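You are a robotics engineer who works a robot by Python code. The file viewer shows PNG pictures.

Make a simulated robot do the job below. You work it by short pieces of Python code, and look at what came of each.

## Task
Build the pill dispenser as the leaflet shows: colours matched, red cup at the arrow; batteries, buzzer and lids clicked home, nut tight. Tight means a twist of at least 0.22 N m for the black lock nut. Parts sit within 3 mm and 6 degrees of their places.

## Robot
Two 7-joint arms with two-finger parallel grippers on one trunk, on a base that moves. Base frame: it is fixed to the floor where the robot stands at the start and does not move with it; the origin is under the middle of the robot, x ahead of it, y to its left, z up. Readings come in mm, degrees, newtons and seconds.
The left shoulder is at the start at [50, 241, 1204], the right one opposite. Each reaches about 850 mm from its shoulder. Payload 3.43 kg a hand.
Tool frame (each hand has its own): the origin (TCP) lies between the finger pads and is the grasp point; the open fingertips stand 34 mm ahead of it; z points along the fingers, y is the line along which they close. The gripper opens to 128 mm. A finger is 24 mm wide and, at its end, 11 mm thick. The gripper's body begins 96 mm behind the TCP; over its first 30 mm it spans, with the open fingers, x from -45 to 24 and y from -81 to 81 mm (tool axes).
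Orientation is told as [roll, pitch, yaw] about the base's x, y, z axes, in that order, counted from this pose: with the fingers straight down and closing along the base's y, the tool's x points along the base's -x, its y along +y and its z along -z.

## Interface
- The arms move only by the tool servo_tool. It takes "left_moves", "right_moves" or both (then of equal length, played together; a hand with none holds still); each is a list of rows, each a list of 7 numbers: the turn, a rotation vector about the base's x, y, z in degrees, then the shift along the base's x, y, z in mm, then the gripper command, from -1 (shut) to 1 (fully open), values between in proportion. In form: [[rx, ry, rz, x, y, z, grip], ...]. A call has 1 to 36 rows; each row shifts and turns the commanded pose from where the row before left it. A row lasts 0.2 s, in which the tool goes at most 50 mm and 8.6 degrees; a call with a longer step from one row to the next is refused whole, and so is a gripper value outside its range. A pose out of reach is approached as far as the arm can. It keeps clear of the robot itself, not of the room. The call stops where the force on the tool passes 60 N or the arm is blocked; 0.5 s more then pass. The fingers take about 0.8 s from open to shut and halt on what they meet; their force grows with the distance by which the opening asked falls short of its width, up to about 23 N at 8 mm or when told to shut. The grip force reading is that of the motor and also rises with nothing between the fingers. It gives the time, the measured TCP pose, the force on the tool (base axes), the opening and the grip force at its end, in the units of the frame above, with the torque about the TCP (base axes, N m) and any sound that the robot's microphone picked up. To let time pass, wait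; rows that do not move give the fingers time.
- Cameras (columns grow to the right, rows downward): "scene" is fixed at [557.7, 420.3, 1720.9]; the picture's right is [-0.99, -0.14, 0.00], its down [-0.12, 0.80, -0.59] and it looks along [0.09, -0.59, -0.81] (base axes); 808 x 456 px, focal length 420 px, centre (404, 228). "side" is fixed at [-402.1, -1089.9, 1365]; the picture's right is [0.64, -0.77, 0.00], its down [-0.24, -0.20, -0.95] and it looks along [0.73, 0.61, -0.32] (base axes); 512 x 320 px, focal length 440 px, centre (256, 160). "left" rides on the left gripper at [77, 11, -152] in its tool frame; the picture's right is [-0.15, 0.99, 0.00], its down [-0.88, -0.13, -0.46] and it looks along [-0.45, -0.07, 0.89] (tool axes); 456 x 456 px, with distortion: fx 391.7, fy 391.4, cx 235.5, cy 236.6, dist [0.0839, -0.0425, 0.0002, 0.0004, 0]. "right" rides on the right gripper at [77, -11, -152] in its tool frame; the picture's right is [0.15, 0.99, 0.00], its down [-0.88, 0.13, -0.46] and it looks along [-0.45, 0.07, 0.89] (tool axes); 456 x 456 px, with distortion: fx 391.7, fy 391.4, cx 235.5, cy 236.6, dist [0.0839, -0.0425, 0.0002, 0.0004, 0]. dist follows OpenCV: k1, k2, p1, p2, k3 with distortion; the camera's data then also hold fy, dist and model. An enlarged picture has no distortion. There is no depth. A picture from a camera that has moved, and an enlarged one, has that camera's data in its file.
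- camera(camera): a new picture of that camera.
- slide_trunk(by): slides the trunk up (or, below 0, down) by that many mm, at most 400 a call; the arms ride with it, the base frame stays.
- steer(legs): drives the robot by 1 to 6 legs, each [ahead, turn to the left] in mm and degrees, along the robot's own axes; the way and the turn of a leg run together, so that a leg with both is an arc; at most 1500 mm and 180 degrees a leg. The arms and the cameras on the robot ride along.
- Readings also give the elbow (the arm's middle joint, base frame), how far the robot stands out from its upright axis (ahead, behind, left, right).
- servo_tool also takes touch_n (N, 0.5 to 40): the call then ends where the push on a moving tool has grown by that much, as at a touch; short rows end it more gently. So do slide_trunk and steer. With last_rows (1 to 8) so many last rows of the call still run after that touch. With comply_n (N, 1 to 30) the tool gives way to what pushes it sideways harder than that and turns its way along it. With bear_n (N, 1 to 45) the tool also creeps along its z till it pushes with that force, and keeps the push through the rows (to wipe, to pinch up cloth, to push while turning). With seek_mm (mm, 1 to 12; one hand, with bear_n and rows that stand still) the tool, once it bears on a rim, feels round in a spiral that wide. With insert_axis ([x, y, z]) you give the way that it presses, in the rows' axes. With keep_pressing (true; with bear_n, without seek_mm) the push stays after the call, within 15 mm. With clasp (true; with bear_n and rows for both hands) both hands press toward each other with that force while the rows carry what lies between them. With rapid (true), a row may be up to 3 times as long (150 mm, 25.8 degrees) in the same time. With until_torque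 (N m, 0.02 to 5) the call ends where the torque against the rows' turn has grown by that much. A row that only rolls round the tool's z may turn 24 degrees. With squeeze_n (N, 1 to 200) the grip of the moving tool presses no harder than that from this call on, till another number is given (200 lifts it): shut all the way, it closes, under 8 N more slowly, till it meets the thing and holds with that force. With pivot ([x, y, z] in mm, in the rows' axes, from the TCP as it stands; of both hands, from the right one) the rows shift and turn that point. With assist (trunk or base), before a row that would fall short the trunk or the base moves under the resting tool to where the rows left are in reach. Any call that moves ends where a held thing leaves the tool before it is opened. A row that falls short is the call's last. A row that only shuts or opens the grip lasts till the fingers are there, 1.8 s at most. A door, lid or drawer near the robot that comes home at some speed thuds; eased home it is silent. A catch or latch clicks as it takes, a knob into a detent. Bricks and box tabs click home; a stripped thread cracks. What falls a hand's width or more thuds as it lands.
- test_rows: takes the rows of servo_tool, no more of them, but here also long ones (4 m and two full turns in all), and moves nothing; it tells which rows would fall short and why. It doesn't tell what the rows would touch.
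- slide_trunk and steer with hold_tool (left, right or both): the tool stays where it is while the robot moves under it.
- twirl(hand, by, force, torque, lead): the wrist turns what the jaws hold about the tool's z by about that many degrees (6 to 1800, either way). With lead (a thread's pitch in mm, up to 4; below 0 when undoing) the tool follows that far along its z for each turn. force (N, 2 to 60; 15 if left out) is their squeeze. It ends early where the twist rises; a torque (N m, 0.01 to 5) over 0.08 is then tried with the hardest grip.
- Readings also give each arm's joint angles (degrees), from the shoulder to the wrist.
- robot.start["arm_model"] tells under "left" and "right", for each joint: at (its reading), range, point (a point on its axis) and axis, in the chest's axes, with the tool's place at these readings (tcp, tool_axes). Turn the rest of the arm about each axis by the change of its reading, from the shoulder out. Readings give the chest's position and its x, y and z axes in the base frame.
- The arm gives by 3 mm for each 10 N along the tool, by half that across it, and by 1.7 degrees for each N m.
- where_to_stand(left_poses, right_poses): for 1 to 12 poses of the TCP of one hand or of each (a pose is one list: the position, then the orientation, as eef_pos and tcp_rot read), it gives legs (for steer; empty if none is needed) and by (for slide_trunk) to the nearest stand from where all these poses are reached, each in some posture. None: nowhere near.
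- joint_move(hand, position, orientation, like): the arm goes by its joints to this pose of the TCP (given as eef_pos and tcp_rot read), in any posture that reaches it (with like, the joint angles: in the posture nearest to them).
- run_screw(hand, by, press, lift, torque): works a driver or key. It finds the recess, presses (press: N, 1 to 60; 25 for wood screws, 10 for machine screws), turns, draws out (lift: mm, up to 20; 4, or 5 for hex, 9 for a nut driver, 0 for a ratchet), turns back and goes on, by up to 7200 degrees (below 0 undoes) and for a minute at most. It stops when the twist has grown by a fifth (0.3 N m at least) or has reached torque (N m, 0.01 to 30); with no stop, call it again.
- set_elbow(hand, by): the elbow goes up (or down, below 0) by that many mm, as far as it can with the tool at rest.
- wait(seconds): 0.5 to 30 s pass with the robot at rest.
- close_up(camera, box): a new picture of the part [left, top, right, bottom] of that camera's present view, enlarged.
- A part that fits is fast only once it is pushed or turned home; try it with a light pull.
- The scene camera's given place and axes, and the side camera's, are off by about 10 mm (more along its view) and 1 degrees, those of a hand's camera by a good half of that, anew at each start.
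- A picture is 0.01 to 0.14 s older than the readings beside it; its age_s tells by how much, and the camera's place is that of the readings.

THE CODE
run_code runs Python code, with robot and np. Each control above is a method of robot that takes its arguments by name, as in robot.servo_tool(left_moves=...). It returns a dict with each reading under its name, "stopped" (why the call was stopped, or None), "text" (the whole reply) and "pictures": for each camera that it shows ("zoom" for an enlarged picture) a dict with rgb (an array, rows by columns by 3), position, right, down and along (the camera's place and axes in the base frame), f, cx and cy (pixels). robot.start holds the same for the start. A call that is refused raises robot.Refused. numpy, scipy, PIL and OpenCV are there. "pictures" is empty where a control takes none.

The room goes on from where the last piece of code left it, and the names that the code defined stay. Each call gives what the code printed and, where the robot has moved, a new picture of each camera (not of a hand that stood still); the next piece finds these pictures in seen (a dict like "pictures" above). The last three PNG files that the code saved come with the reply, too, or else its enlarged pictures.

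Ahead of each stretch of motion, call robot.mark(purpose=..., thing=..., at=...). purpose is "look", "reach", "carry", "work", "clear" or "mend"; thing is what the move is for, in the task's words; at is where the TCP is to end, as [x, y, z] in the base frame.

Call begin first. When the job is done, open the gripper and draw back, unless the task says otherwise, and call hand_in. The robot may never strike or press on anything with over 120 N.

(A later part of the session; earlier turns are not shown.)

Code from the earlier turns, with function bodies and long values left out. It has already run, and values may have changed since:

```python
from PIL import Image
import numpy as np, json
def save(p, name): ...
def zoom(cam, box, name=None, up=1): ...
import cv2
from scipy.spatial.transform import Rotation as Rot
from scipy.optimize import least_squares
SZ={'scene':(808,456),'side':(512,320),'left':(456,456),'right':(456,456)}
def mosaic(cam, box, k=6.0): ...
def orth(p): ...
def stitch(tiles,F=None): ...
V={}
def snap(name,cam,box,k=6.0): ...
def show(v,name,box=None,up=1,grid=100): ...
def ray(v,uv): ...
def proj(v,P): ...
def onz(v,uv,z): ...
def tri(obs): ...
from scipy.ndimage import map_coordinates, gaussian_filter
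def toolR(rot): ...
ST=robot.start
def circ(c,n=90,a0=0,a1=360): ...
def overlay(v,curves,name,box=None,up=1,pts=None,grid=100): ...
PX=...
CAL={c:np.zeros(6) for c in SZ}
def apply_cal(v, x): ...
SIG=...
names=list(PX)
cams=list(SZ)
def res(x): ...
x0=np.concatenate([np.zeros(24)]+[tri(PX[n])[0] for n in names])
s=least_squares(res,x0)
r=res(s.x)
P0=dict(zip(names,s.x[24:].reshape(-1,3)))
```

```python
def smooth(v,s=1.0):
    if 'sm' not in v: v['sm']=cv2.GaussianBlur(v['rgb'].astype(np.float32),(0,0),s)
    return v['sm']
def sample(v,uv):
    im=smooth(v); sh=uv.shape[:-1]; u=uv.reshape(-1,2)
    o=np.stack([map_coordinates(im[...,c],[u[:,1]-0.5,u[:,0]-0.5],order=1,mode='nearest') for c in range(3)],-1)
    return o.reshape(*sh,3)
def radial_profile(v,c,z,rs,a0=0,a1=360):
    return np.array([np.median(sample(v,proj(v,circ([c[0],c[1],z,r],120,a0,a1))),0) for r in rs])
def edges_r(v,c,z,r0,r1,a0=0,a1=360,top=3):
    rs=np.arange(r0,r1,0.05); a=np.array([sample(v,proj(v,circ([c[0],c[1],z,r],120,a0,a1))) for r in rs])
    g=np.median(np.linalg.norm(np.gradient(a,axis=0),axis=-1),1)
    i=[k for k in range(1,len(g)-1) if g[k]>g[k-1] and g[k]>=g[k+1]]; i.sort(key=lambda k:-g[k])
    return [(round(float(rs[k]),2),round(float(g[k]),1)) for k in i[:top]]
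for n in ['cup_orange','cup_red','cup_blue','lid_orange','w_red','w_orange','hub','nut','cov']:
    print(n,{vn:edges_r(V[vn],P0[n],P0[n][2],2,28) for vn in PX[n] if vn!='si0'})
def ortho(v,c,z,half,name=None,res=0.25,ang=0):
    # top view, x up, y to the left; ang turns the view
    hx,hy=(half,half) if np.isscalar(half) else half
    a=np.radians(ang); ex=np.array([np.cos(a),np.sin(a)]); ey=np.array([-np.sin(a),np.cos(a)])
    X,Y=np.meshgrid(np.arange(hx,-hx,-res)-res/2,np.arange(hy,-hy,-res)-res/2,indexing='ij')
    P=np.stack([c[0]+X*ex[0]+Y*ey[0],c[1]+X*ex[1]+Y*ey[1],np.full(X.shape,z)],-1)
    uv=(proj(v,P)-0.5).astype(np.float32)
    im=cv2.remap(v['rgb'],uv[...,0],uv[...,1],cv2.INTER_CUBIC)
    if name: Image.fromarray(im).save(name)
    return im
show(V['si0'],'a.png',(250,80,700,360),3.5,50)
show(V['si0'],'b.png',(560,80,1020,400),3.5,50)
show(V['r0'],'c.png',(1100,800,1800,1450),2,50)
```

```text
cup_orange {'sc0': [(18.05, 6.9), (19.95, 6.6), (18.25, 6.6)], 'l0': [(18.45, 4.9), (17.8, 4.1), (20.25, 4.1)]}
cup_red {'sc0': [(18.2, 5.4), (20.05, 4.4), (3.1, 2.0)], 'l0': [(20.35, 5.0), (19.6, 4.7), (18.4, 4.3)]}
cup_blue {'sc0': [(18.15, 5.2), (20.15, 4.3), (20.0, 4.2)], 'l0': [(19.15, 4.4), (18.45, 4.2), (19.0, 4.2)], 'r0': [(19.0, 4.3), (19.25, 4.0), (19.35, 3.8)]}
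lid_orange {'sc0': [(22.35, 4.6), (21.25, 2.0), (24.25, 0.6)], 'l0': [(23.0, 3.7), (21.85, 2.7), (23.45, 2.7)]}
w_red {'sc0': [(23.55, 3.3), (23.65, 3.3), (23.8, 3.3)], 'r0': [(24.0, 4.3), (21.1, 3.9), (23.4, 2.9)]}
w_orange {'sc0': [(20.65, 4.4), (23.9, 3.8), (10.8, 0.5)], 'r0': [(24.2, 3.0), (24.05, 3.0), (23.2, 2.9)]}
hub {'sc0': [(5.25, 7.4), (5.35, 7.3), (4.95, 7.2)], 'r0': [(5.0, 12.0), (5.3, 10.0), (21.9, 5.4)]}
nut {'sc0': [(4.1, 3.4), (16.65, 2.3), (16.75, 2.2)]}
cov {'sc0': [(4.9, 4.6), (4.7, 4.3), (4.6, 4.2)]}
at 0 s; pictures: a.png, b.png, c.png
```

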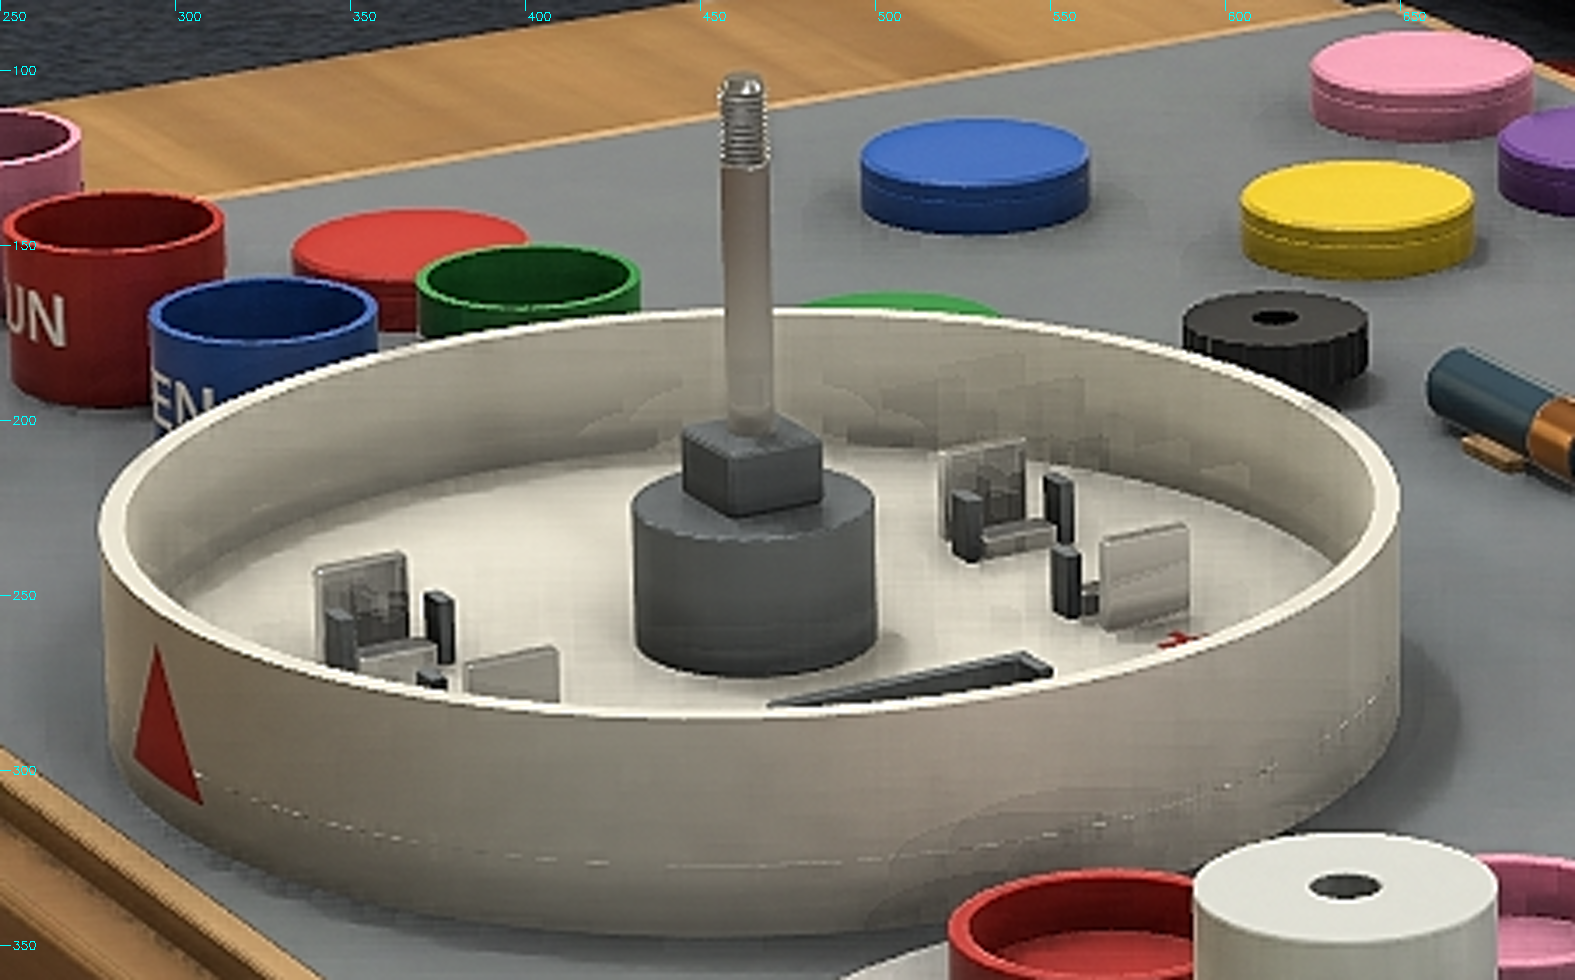

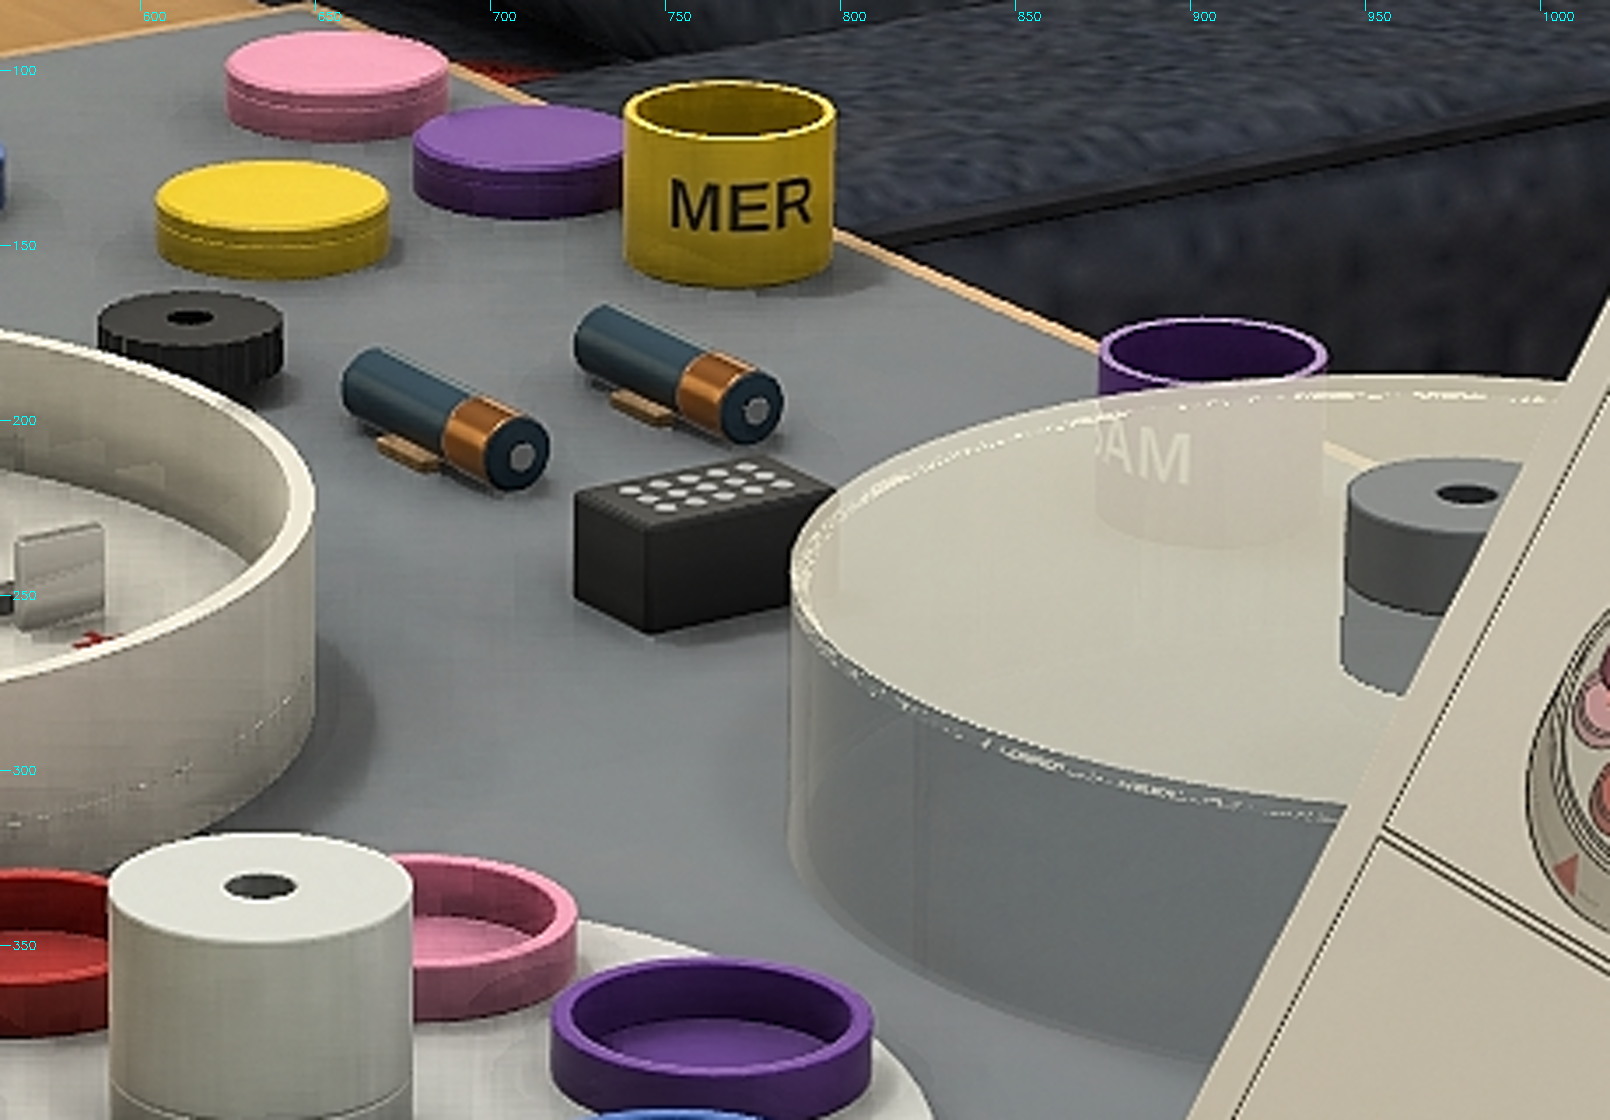

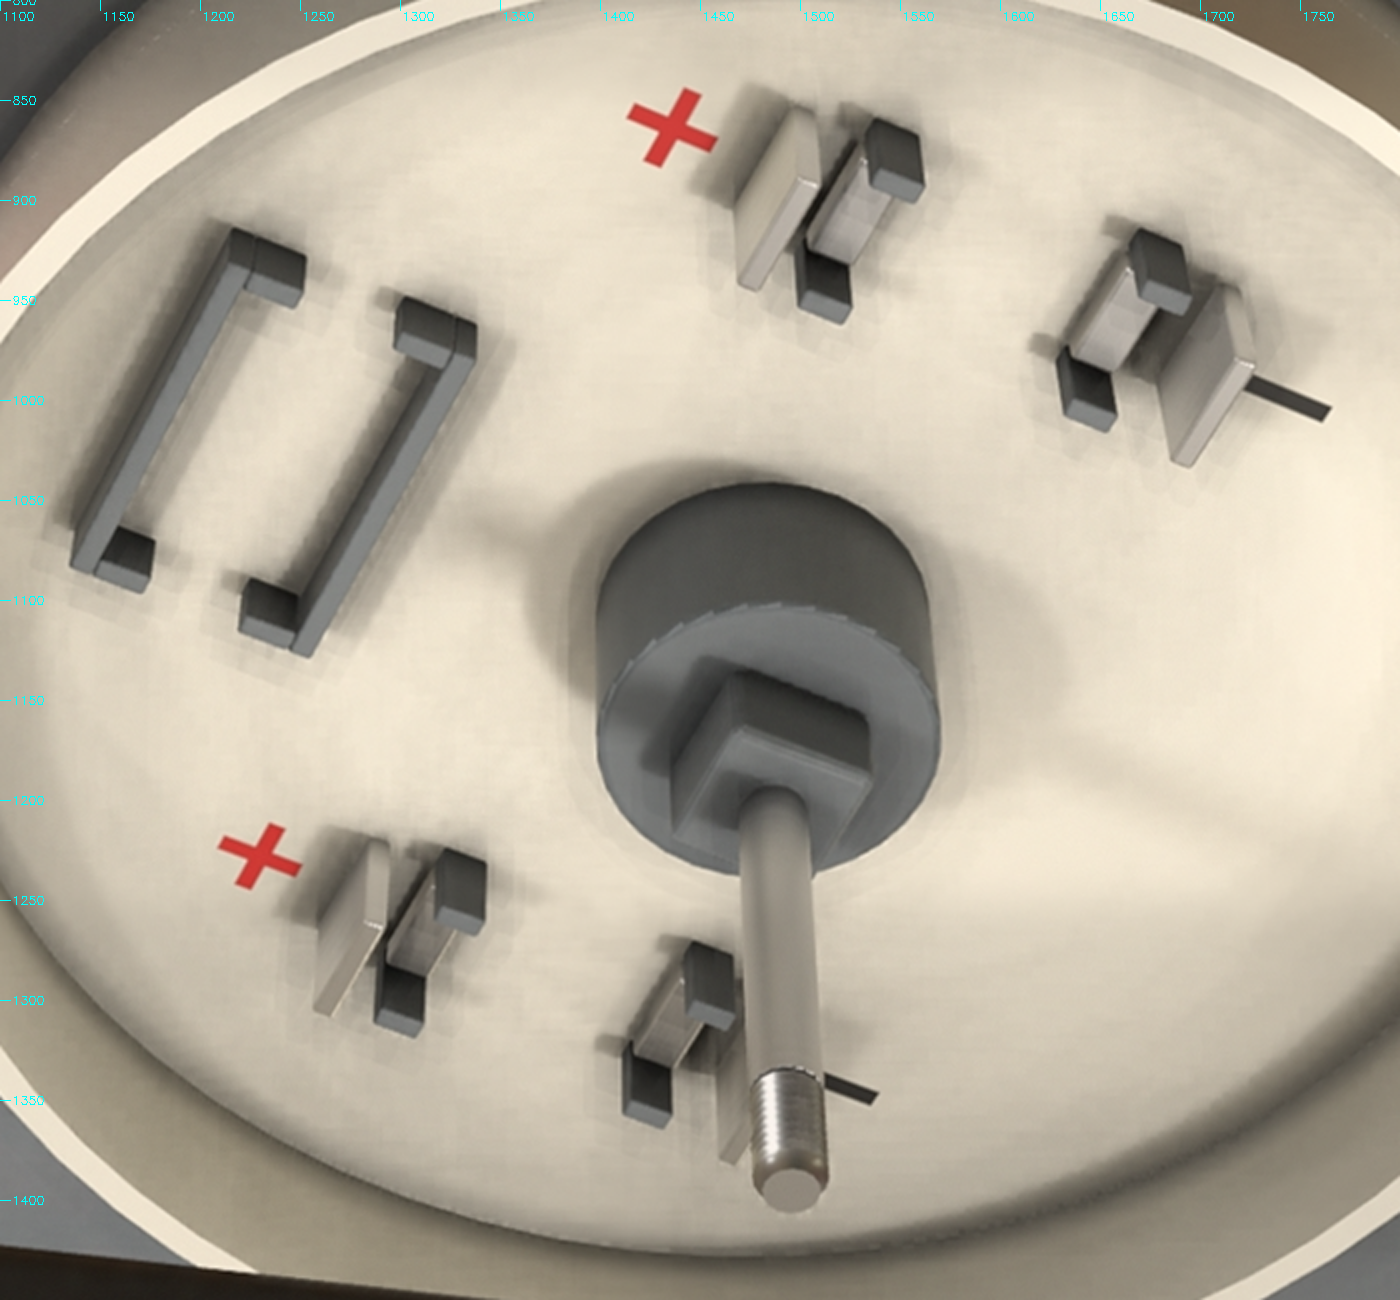

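```python
COL=['red','orange','yellow','green','blue','purple','pink']
M={}
for c in COL:
    for k in ('cup_','lid_'):
        if k+c in P0: M[k+c+'_x'],M[k+c+'_y']=P0[k+c][:2]
M['lid_green_x'],M['lid_green_y']=onz(V['sc0'],(873,1008),865.6)[:2]
M.update(zm=853.5,hcup=32.,rco=20.,rci=18.,hlid=12.,rl=22.4,car_x=526.5,car_y=-268.9,car_a=72.7,Rw=70.5,rwo=24.,rwi=20.8,hw=14.5,hhub=44.,rhub=22.,rhole=5.2,Rcar=100.,hpl=4.,
  b_x=608.,b_y=-66.,b_a=-17.2,Rbo=110.,Rbi=106.,hb=44.,hf=14.7,rbh=20.,hbh=40.,hsh=110.,rsh=3.,cov_x=748.,cov_y=-325.7,hk=60.5,rk=20.,rkh=5.,Rcov=110.,hcov=46.,nut_x=793.7,nut_y=-14.9,hn=14.,rnh=4.1)
def wellxy(m,c,pre='car'):
    a=np.radians(m[pre+'_a']+COL.index(c)*360/7); return m[pre+'_x']+m['Rw']*np.cos(a),m[pre+'_y']+m['Rw']*np.sin(a)
def C(fn,side='all',n=48,w=None): return dict(kind='c',fn=fn,side=side,n=n,w=w)
F={}
for c in COL:
    F['cupo_'+c]=C(lambda m,c=c:(m['cup_'+c+'_x'],m['cup_'+c+'_y'],m['zm']+m['hcup'],m['rco']))
    F['cupi_'+c]=C(lambda m,c=c:(m['cup_'+c+'_x'],m['cup_'+c+'_y'],m['zm']+m['hcup'],m['rci']))
    F['cupb_'+c]=C(lambda m,c=c:(m['cup_'+c+'_x'],m['cup_'+c+'_y'],m['zm'],m['rco']),'near')
    F['lidt_'+c]=C(lambda m,c=c:(m['lid_'+c+'_x'],m['lid_'+c+'_y'],m['zm']+m['hlid'],m['rl']),'far')
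    F['lidb_'+c]=C(lambda m,c=c:(m['lid_'+c+'_x'],m['lid_'+c+'_y'],m['zm'],m['rl']),'near')
    F['wo_'+c]=C(lambda m,c=c:(*wellxy(m,c),m['zm']+m['hw'],m['rwo']))
    F['wi_'+c]=C(lambda m,c=c:(*wellxy(m,c),m['zm']+m['hw'],m['rwi']))
F['hub']=C(lambda m:(m['car_x'],m['car_y'],m['zm']+m['hhub'],m['rhub']))
F['hole']=C(lambda m:(m['car_x'],m['car_y'],m['zm']+m['hhub'],m['rhole']),n=24)
F['plate']=C(lambda m:(m['car_x'],m['car_y'],m['zm']+m['hpl'],m['Rcar']),n=120)
F['bo']=C(lambda m:(m['b_x'],m['b_y'],m['zm']+m['hb'],m['Rbo']),n=160)
F['bi']=C(lambda m:(m['b_x'],m['b_y'],m['zm']+m['hb'],m['Rbi']),n=160)
F['bb']=C(lambda m:(m['b_x'],m['b_y'],m['zm'],m['Rbo']),'near',n=120)
F['bht']=C(lambda m:(m['b_x'],m['b_y'],m['zm']+m['hbh'],m['rbh']))
F['bhb']=C(lambda m:(m['b_x'],m['b_y'],m['zm']+m['hf'],m['rbh']),'near')
F['knob']=C(lambda m:(m['cov_x'],m['cov_y'],m['zm']+m['hk'],m['rk']))
F['knobh']=C(lambda m:(m['cov_x'],m['cov_y'],m['zm']+m['hk'],m['rkh']),n=24)
F['covt']=C(lambda m:(m['cov_x'],m['cov_y'],m['zm']+m['hcov'],m['Rcov']),n=120)
F['nuth']=C(lambda m:(m['nut_x'],m['nut_y'],m['zm']+m['hn'],m['rnh']),n=24)
def fpts(f,m,v=None):
    if f['kind']=='c':
        c=f['fn'](m); P=circ(c,f['n']); N=(P-[c[0],c[1],c[2]])/c[3]; Tn=np.stack([-N[:,1],N[:,0],0*N[:,0]],-1)
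        ok=np.ones(len(P),bool)
        if v is not None and f['side']!='all':
            d=v['position']-P; d[:,2]=0; s=(d*N).sum(1)/np.linalg.norm(d,axis=1)
            ok=s>0.15 if f['side']=='near' else s<-0.15
        return P,Tn,ok
    else:
        A,B=[np.asarray(q,float) for q in f['fn'](m)]; t=np.linspace(0.12,0.88,f['n'])[:,None]
        P=A+(B-A)*t; return P,np.tile((B-A)/np.linalg.norm(B-A),(len(P),1)),np.ones(len(P),bool)
def drawF(vn,fs,name,box=None,up=1,m=None,pts=None):
    v=V[vn]; cs=[]
    for k in fs:
        P,Tn,ok=fpts(F[k],m or M,v); cs.append(P[ok])
    return overlay(v,cs,name,box,up,pts)
drawF('sc0',F,'a.png',(200,0,1850,1750),0.9); drawF('si0',F,'b.png',(80,60,1020,520),1.7); drawF('r0',F,'c.png',(200,200,2450,1600),0.7)
```

```text
at 0 s; pictures: a.png, b.png, c.png
```

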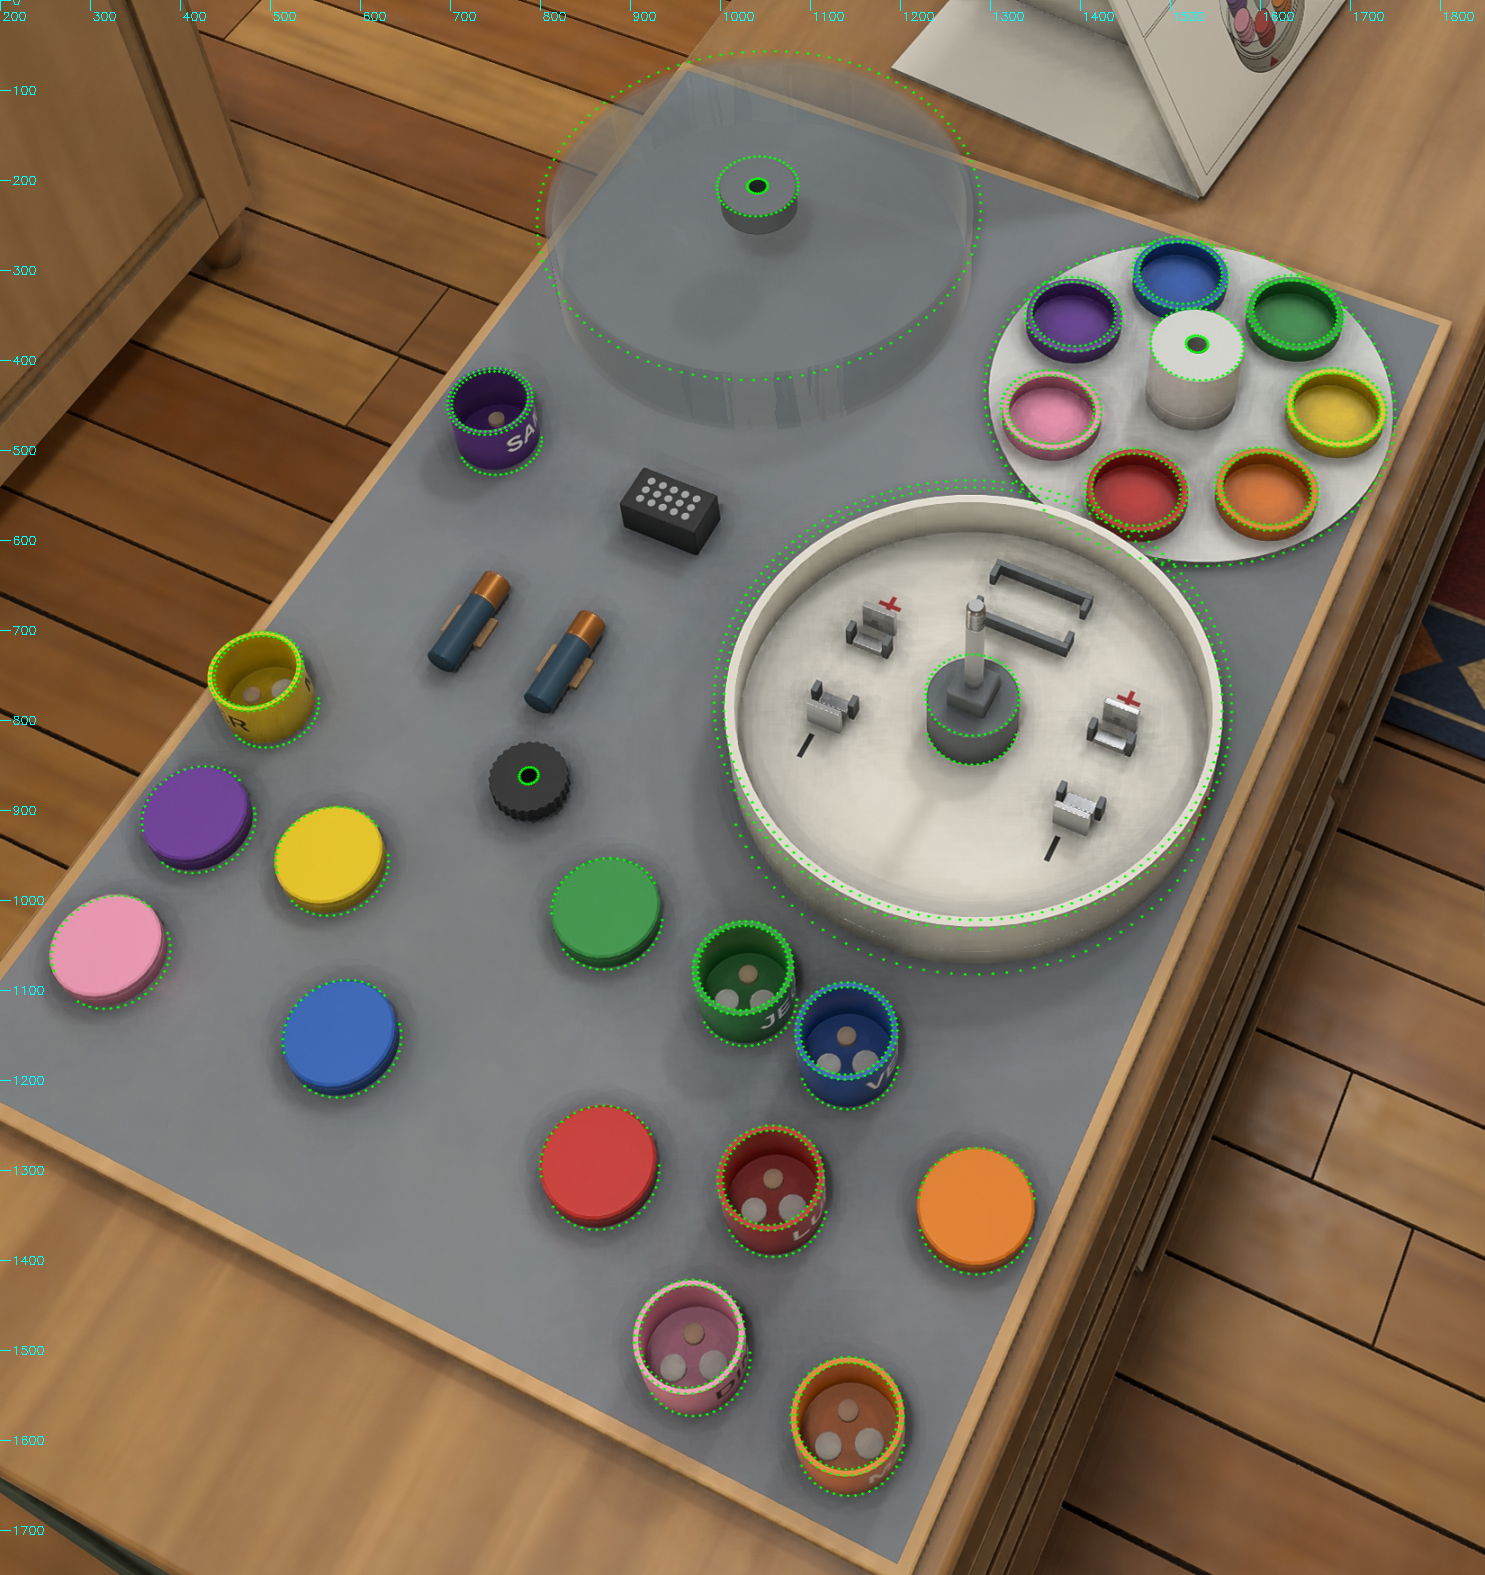

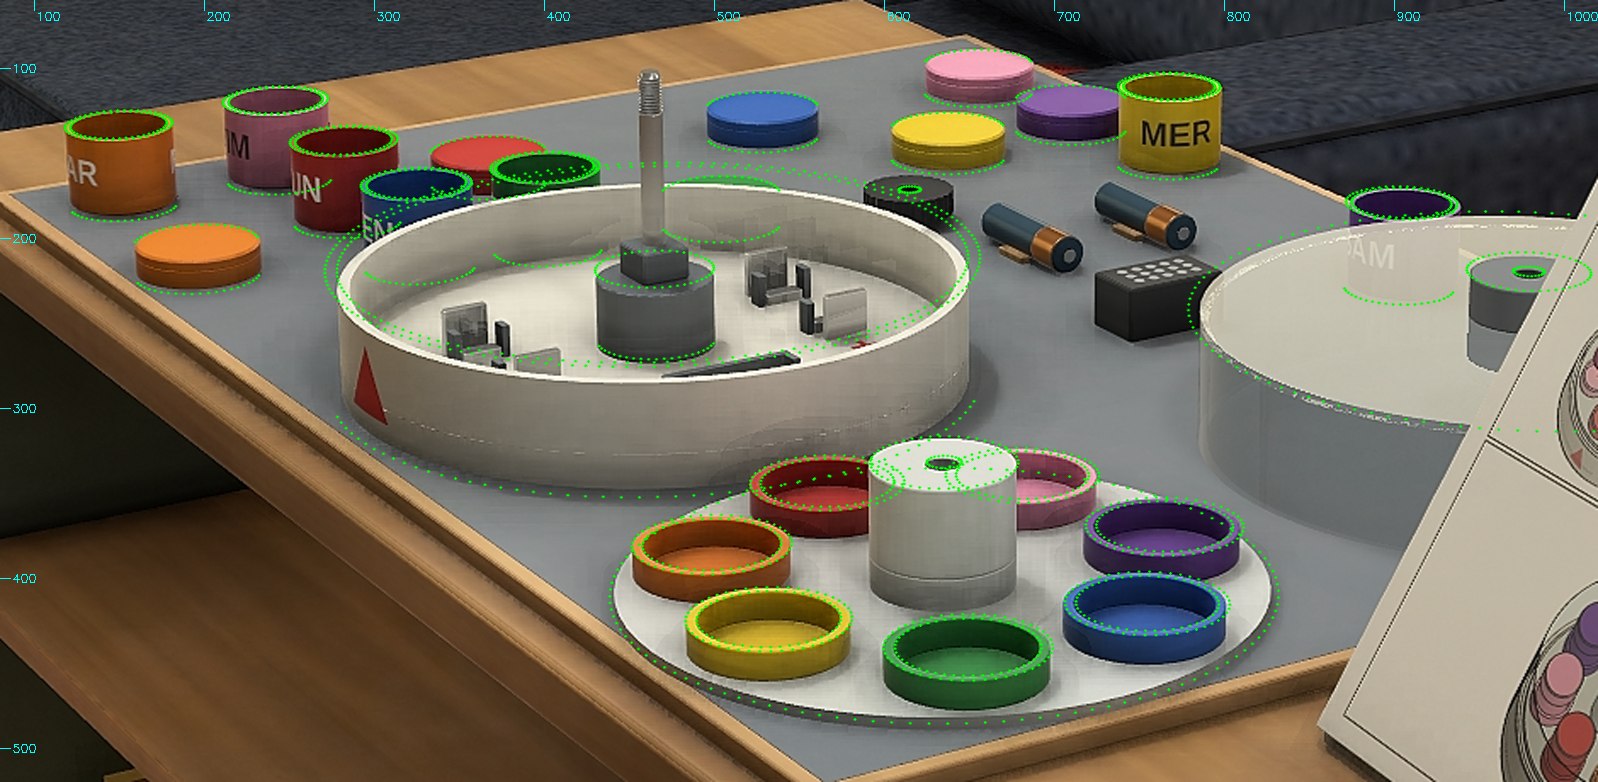

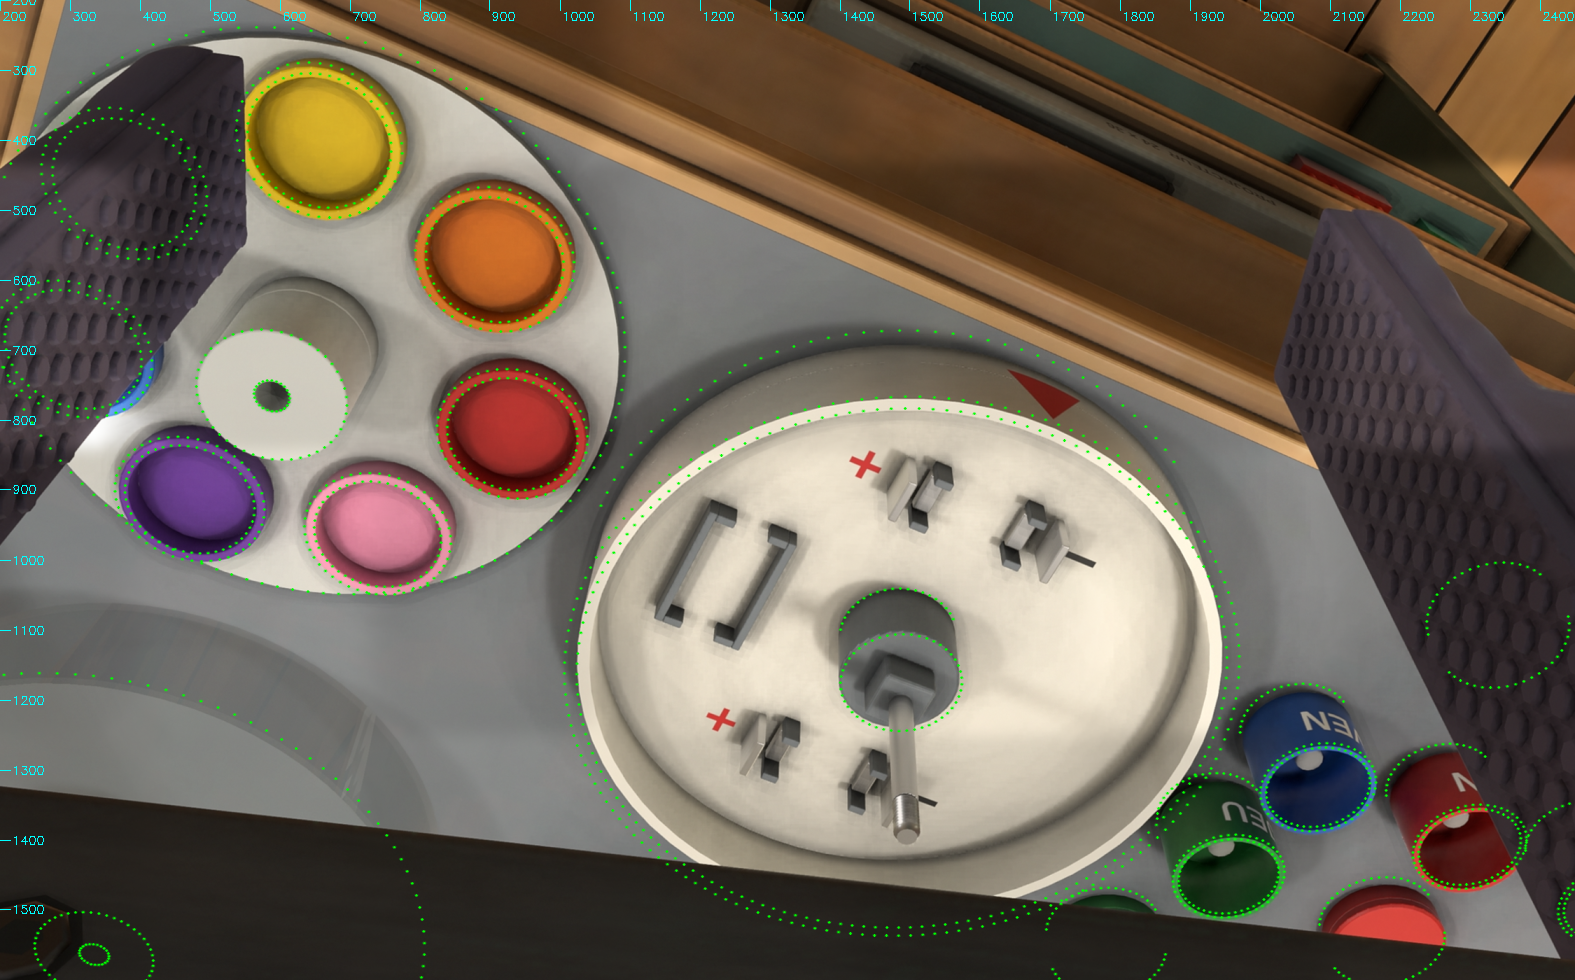

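```python
M.update(zm=855.3,hcup=30.1,hlid=10.3,hw=12.6,hhub=42.,Rbo=106.,Rbi=102.,hb=37.5,hf=13.,hbh=37.,Rcar=98.,Rcov=106.,hk=58.8,hcov=44.,hn=12.3,hpl=3.,rl=22.3)
for k in F:
    F[k]['pol']=0
    if k.startswith(('cupo','wo_')) or k in('bo','hub','plate'): F[k]['pol']=-1   # brighter inside
    if k.startswith(('cupi','wi_')) or k in('bi','hole','knobh','nuth'): F[k]['pol']=1
    if k.startswith('wo_') or k.startswith('cupo'): F[k]['pol']=0
OBS={}   # (view,feature)->(idx,uv,normal,weight)
def detect(vn,k,w=3.0,m=None,gmin=2.0):
    v=V[vn]; f=F[k]; P,Tn,ok=fpts(f,m or M,v)
    uv=proj(v,P); t=proj(v,P+Tn*0.1)-uv; t/=np.linalg.norm(t,axis=1)[:,None]; n=np.stack([t[:,1],-t[:,0]],-1)
    if f['kind']=='c':
        No=np.stack([Tn[:,1],-Tn[:,0],0*Tn[:,0]],-1); n*=np.sign(((proj(v,P+No*0.1)-uv)*n).sum(1))[:,None]
    H,W=v['rgb'].shape[:2]; ok&=(uv[:,0]>8)&(uv[:,0]<W-8)&(uv[:,1]>8)&(uv[:,1]<H-8)&((P-v['position'])@v['R'][2]>30)
    if 'mask' in v:
        ii=np.clip(uv.astype(int),0,[W-1,H-1]); ok&=v['mask'][ii[:,1],ii[:,0]]==0
    s=np.arange(-w-0.5,w+0.51,0.25)
    a=np.mean([sample(v,uv[:,None]+s[None,:,None]*n[:,None]+d*t[:,None]) for d in (-1.5,0,1.5)],0)
    ga=np.gradient(a,0.25,axis=1); g=np.linalg.norm(ga,axis=-1)
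    if f.get('pol'): g=g*(np.sign(ga.sum(-1))==f['pol'])
    g=gaussian_filter(g,(0,1.5))
    out=[]
    for i in np.nonzero(ok)[0]:
        c=[j for j in range(1,len(s)-1) if g[i,j]>g[i,j-1] and g[i,j]>=g[i,j+1] and g[i,j]>gmin]
        if not c: continue
        j=max(c,key=lambda j:g[i,j]*np.exp(-(s[j]/w)**2/2))
        d=0.5*(g[i,j-1]-g[i,j+1])/(g[i,j-1]-2*g[i,j]+g[i,j+1])
        out.append((i,*(uv[i]+(s[j]+d*0.25)*n[i]),*n[i],min(1,g[i,j]/12)))
    out=np.array(out).reshape(-1,6)
    if len(out)>=3: OBS[(vn,k)]=out
    else: OBS.pop((vn,k),None)
    return out
def setmask(vn,polys):
    v=V[vn]; v['mask']=np.zeros(v['rgb'].shape[:2],np.uint8)
    for p in polys: cv2.fillPoly(v['mask'],[np.array(p,np.int32)],1)
setmask('r0',[[(0,250),(560,250),(565,550),(0,1260)],[(0,1290),(2500,1565),(2500,1700),(0,1700)],[(2080,480),(2500,480),(2500,1600),(2420,1600),(2010,740)]])
setmask('l0',[[(0,560),(600,0),(720,0),(795,250),(330,1140),(0,1197)],[(0,1140),(2260,905),(2260,1197),(0,1197)]])
USE={'sc0':[k for k in F if k not in('covt',)],
 'si0':[k for k in F if k in('bo','bi','bb','bhb','hub','hole','plate','nuth','knobh') or k in ['cupo_'+c for c in COL[:3]+['pink']]+['cupb_orange','cupb_yellow']+['lidt_'+c for c in('orange','blue','yellow','pink','purple','red')]+['lidb_'+c for c in('orange','blue','yellow','pink','purple')]+[a+c for a in('wo_','wi_') for c in COL[1:6]]],
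 'r0':[k for k in F if k in('bo','bi','bb','bhb','bht','hub','hole','plate') or k.startswith(('wo_','wi_')) or k in [a+c for a in('cupo_','cupi_','cupb_') for c in('blue','green','red')]+['lidb_red']],
 'l0':[k for k in F if k in('bo','bi','bb') or k in [a+c for a in('cupo_','cupi_','cupb_') for c in('blue','green','red','pink','orange')]+['lidb_red','lidb_orange','lidt_orange']]}
for v in V.values(): v['dx']=np.zeros(6)
def setcam(v,cal=None,dx=None):
    cal=CAL[v['cam']] if cal is None else cal; dx=v['dx'] if dx is None else dx
    apply_cal(v,cal+dx)
PTS={}  # (view,name)->(fn,uv,sigma)
PRI={}  # param->(value,sigma)
EXTRA=[]
DXS=np.array([.08,.08,.08,.5,.5,.5])
from scipy.sparse import lil_matrix
def solve(keys,views=None,cams=(),dxv=(),sig=1.0,verbose=True):
    obs=[(a,b) for (a,b) in OBS if views is None or a in views]; pts=[(a,b) for (a,b) in PTS if views is None or a in views]
    keys=list(keys); cams=list(cams); dxv=list(dxv); nk=len(keys); nc=len(cams)
    def unpack(x):
        m=dict(M); m.update(zip(keys,x[:nk]))
        for i,c in enumerate(cams): CAL[c]=x[nk+6*i:nk+6*i+6].copy()
        for i,n in enumerate(dxv): V[n]['dx']=x[nk+6*nc+6*i:][:6].copy()
        for n,v in V.items():
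            if v['cam'] in cams or n in dxv: setcam(v)
        return m
    x0=np.concatenate([[M[k] for k in keys]]+[CAL[c] for c in cams]+[V[n]['dx'] for n in dxv])
    def rob(r): return r/np.sqrt(np.sqrt(1+(r/0.7)**2)*(1+(r/2.5)**2))
    def fun(x):
        m=unpack(x); r=[]; cache={}
        for vn,k in obs:
            o=OBS[(vn,k)]
            if k not in cache: cache[k]=fpts(F[k],m)[0]
            e=((proj(V[vn],cache[k][o[:,0].astype(int)])-o[:,1:3])*o[:,3:5]).sum(1)
            r.append(rob(e)*o[:,5]/sig/np.sqrt(max(1,len(o)/12)))
        for q in pts:
            fn,uv,s=PTS[q]; r.append((proj(V[q[0]],fn(m))-uv)/s)
        for c in cams: r.append(CAL[c]/SIG[c])
        for n in dxv: r.append(V[n]['dx']/V[n].get('dxs',DXS))
        r.append([(m[k]-PRI[k][0])/PRI[k][1] for k in keys if k in PRI]); r.append((x[:nk]-x0[:nk])/30)
        for e in EXTRA: r.append(np.atleast_1d(e(m)))
        return np.concatenate(r)
    x=x0.copy()
    for it in range(8):
        r=fun(x); J=np.stack([(fun(x+np.eye(len(x))[i]*1e-3)-r)/1e-3 for i in range(len(x))],1)
        d=np.linalg.lstsq(J,-r,rcond=None)[0]; a=1
        while a>0.01 and (fun(x+a*d)**2).sum()>(r**2).sum(): a/=2
        x=x+a*d
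        if abs(a*d).max()<0.01: break
    M.update(unpack(x)); sd=np.sqrt(np.diag(np.linalg.inv(J.T@J)))
    if verbose: print('cost',round((fun(x)**2).sum(),1),'n',len(r),'it',it)
    return dict(zip(keys,sd))
def rms(vn):
    o={}
    for (a,k),q in OBS.items():
        if a==vn:
            e=((proj(V[a],fpts(F[k],M)[0][q[:,0].astype(int)])-q[:,1:3])*q[:,3:5]).sum(1); o[k]=(round(float(np.median(e)),2),round(float(np.median(abs(e))),2),len(e))
    return o
import time; t0=time.time()
keys=[k for k in M if k not in('b_a','hsh','rsh','Rcov','hcov')]
for w in (4,2.5):
    for vn in USE:
        for k in USE[vn]: detect(vn,k,w)
    sd=solve(keys,cams=list(SZ))
print(time.time()-t0)
print({k:round(float(M[k]),2) for k in M}); print(CAL)
```

```text
cost 338.2 n 5955 it 7
cost 294.5 n 6073 it 1
13.082975387573242
{'cup_red_x': 658.71, 'cup_red_y': 157.47, 'lid_red_x': 728.6, 'lid_red_y': 155.44, 'cup_orange_x': 614.77, 'cup_orange_y': 237.11, 'lid_orange_x': 581.18, 'lid_orange_y': 149.43, 'cup_yellow_x': 924.7, 'cup_yellow_y': -25.76, 'lid_yellow_x': 872.78, 'lid_yellow_y': 45.35, 'cup_green_x': 686.27, 'cup_green_y': 76.18, 'cup_blue_x': 640.83, 'cup_blue_y': 95.85, 'lid_blue_x': 844.38, 'lid_blue_y': 120.7, 'cup_purple_x': 863.58, 'cup_purple_y': -186.08, 'lid_purple_x': 935.91, 'lid_purple_y': 35.23, 'cup_pink_x': 676.6, 'cup_pink_y': 219.15, 'lid_pink_x': 951.04, 'lid_pink_y': 99.19, 'lid_green_x': 751.26, 'lid_green_y': 50.85, 'zm': 857.01, 'hcup': 29.88, 'rco': 20.02, 'rci': 18.14, 'hlid': 10.16, 'rl': 22.42, 'car_x': 535.25, 'car_y': -260.55, 'car_a': 73.79, 'Rw': 70.05, 'rwo': 23.71, 'rwi': 20.73, 'hw': 12.61, 'hhub': 41.61, 'rhub': 21.92, 'rhole': 5.09, 'Rcar': 98.03, 'hpl': 3.59, 'b_x': 612.9, 'b_y': -57.43, 'b_a': -17.2, 'Rbo': 105.98, 'Rbi': 101.94, 'hb': 35.88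, 'hf': 11.87, 'rbh': 19.83, 'hbh': 35.69, 'hsh': 110.0, 'rsh': 3.0, 'cov_x': 763.95, 'cov_y': -336.39, 'hk': 33.44, 'rk': 19.54, 'rkh': 4.77, 'Rcov': 106.0, 'hcov': 44.0, 'nut_x': 798.05, 'nut_y': -2.49, 'hn': 12.78, 'rnh': 4.21}
{'scene': array([  0.66,   0.77,   0.43,   4.62,  -2.34, -18.43]), 'side': array([  0.34,   1.01,   0.66,  22.52, -10.4 ,   3.46]), 'left': array([ 0.11,  0.15,  1.  ,  1.41, -0.66,  3.89]), 'right': array([ 0.  , -0.36,  1.03, 11.23,  4.61,  4.14])}
at 0 s; pictures: none, as the robot has not moved
```

```python
for vn in USE: 
    q=rms(vn); print(vn,{k:v for k,v in q.items() if abs(v[0])>0.35 or v[1]>0.5})
snap('scg','scene',[490,100,650,410]); v=V['scg']; v['pos0']=v['position'].copy(); v['R0']=v['R'].copy(); v['dx']=np.zeros(6); setcam(v)
def tipframe(tcp,Rt,w):
    cs=[]
    for s in(-1,1):
        for x in(-12,12):
            cs.append(np.array([[x,s*w/2,z] for z in np.linspace(-40,34,30)]))
        cs.append(np.array([[x,s*w/2,34] for x in np.linspace(-12,12,12)]))
        cs.append(np.array([[x,s*(w/2+11),34] for x in np.linspace(-12,12,12)]))
    return [tcp+c@Rt.T for c in cs]
cs=tipframe(V['r0']['tcp'],V['r0']['Rt'],128.2)+tipframe(V['l0']['tcp'],V['l0']['Rt'],128.1)
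a=overlay(v,cs,None,(300,0,800,750),2); b=overlay(v,cs,None,(100,1300,600,1850),2)
im=np.zeros((1500,2000,3),np.uint8); im[:a.shape[0],:a.shape[1]]=a; im[:b.shape[0],1000:1000+b.shape[1]]=b; Image.fromarray(im).save('a.png')
def addview(name,cam,box,k=6.0,st=None):
    v=snap(name,cam,box,k); v['pos0']=v['position'].copy(); v['R0']=v['R'].copy(); v['dx']=np.zeros(6); setcam(v)
    if st is not None and cam in('left','right'):
        v['tcp']=np.array(st[cam+'_eef_pos']); v['Rt']=toolR(st[cam+'_tcp_rot']); v['w']=st[cam+'_grip_width']
    return v
v=addview('l0b','left',[0,140,456,400],st=ST); overlay(v,cs,'b.png',None,0.7)
v=addview('r0b','right',[0,140,456,400],st=ST); overlay(v,cs,'c.png',None,0.7)
```

```text
sc0 {'wi_red': (-0.43, 0.43, 48), 'cupb_yellow': (1.04, 1.04, 21), 'cupb_green': (0.49, 0.53, 21), 'wi_green': (-0.03, 0.69, 48), 'cupb_blue': (0.4, 0.44, 21), 'wi_blue': (-0.12, 0.7, 48), 'cupb_purple': (0.75, 0.75, 22), 'bo': (-0.56, 0.6, 160), 'bi': (-0.36, 0.49, 160), 'bb': (-0.42, 0.57, 44)}
si0 {'cupo_red': (1.17, 1.21, 48), 'cupo_orange': (1.24, 1.27, 48), 'cupb_orange': (0.26, 0.79, 21), 'lidt_orange': (-0.37, 0.41, 21), 'cupo_yellow': (0.12, 0.51, 48), 'lidb_yellow': (-0.45, 0.46, 22), 'lidb_purple': (-0.4, 0.41, 20), 'cupo_pink': (0.08, 0.58, 48), 'lidb_pink': (-0.61, 0.75, 22), 'knobh': (0.04, 0.96, 14)}
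r0 {'cupb_red': (0.19, 1.23, 10), 'lidb_red': (-0.39, 0.5, 19), 'cupb_green': (0.16, 1.36, 18), 'cupb_blue': (-0.01, 0.92, 16), 'bb': (0.62, 0.64, 37)}
l0 {'cupb_red': (0.23, 1.01, 18), 'lidb_red': (0.59, 1.03, 21), 'cupb_orange': (0.33, 0.6, 16), 'cupb_green': (1.21, 1.21, 4), 'cupb_blue': (0.63, 1.29, 21), 'cupb_pink': (0.4, 0.94, 18), 'bi': (0.21, 0.64, 46), 'bb': (0.41, 1.1, 19)}
at 0 s; pictures: a.png, b.png, c.png
```

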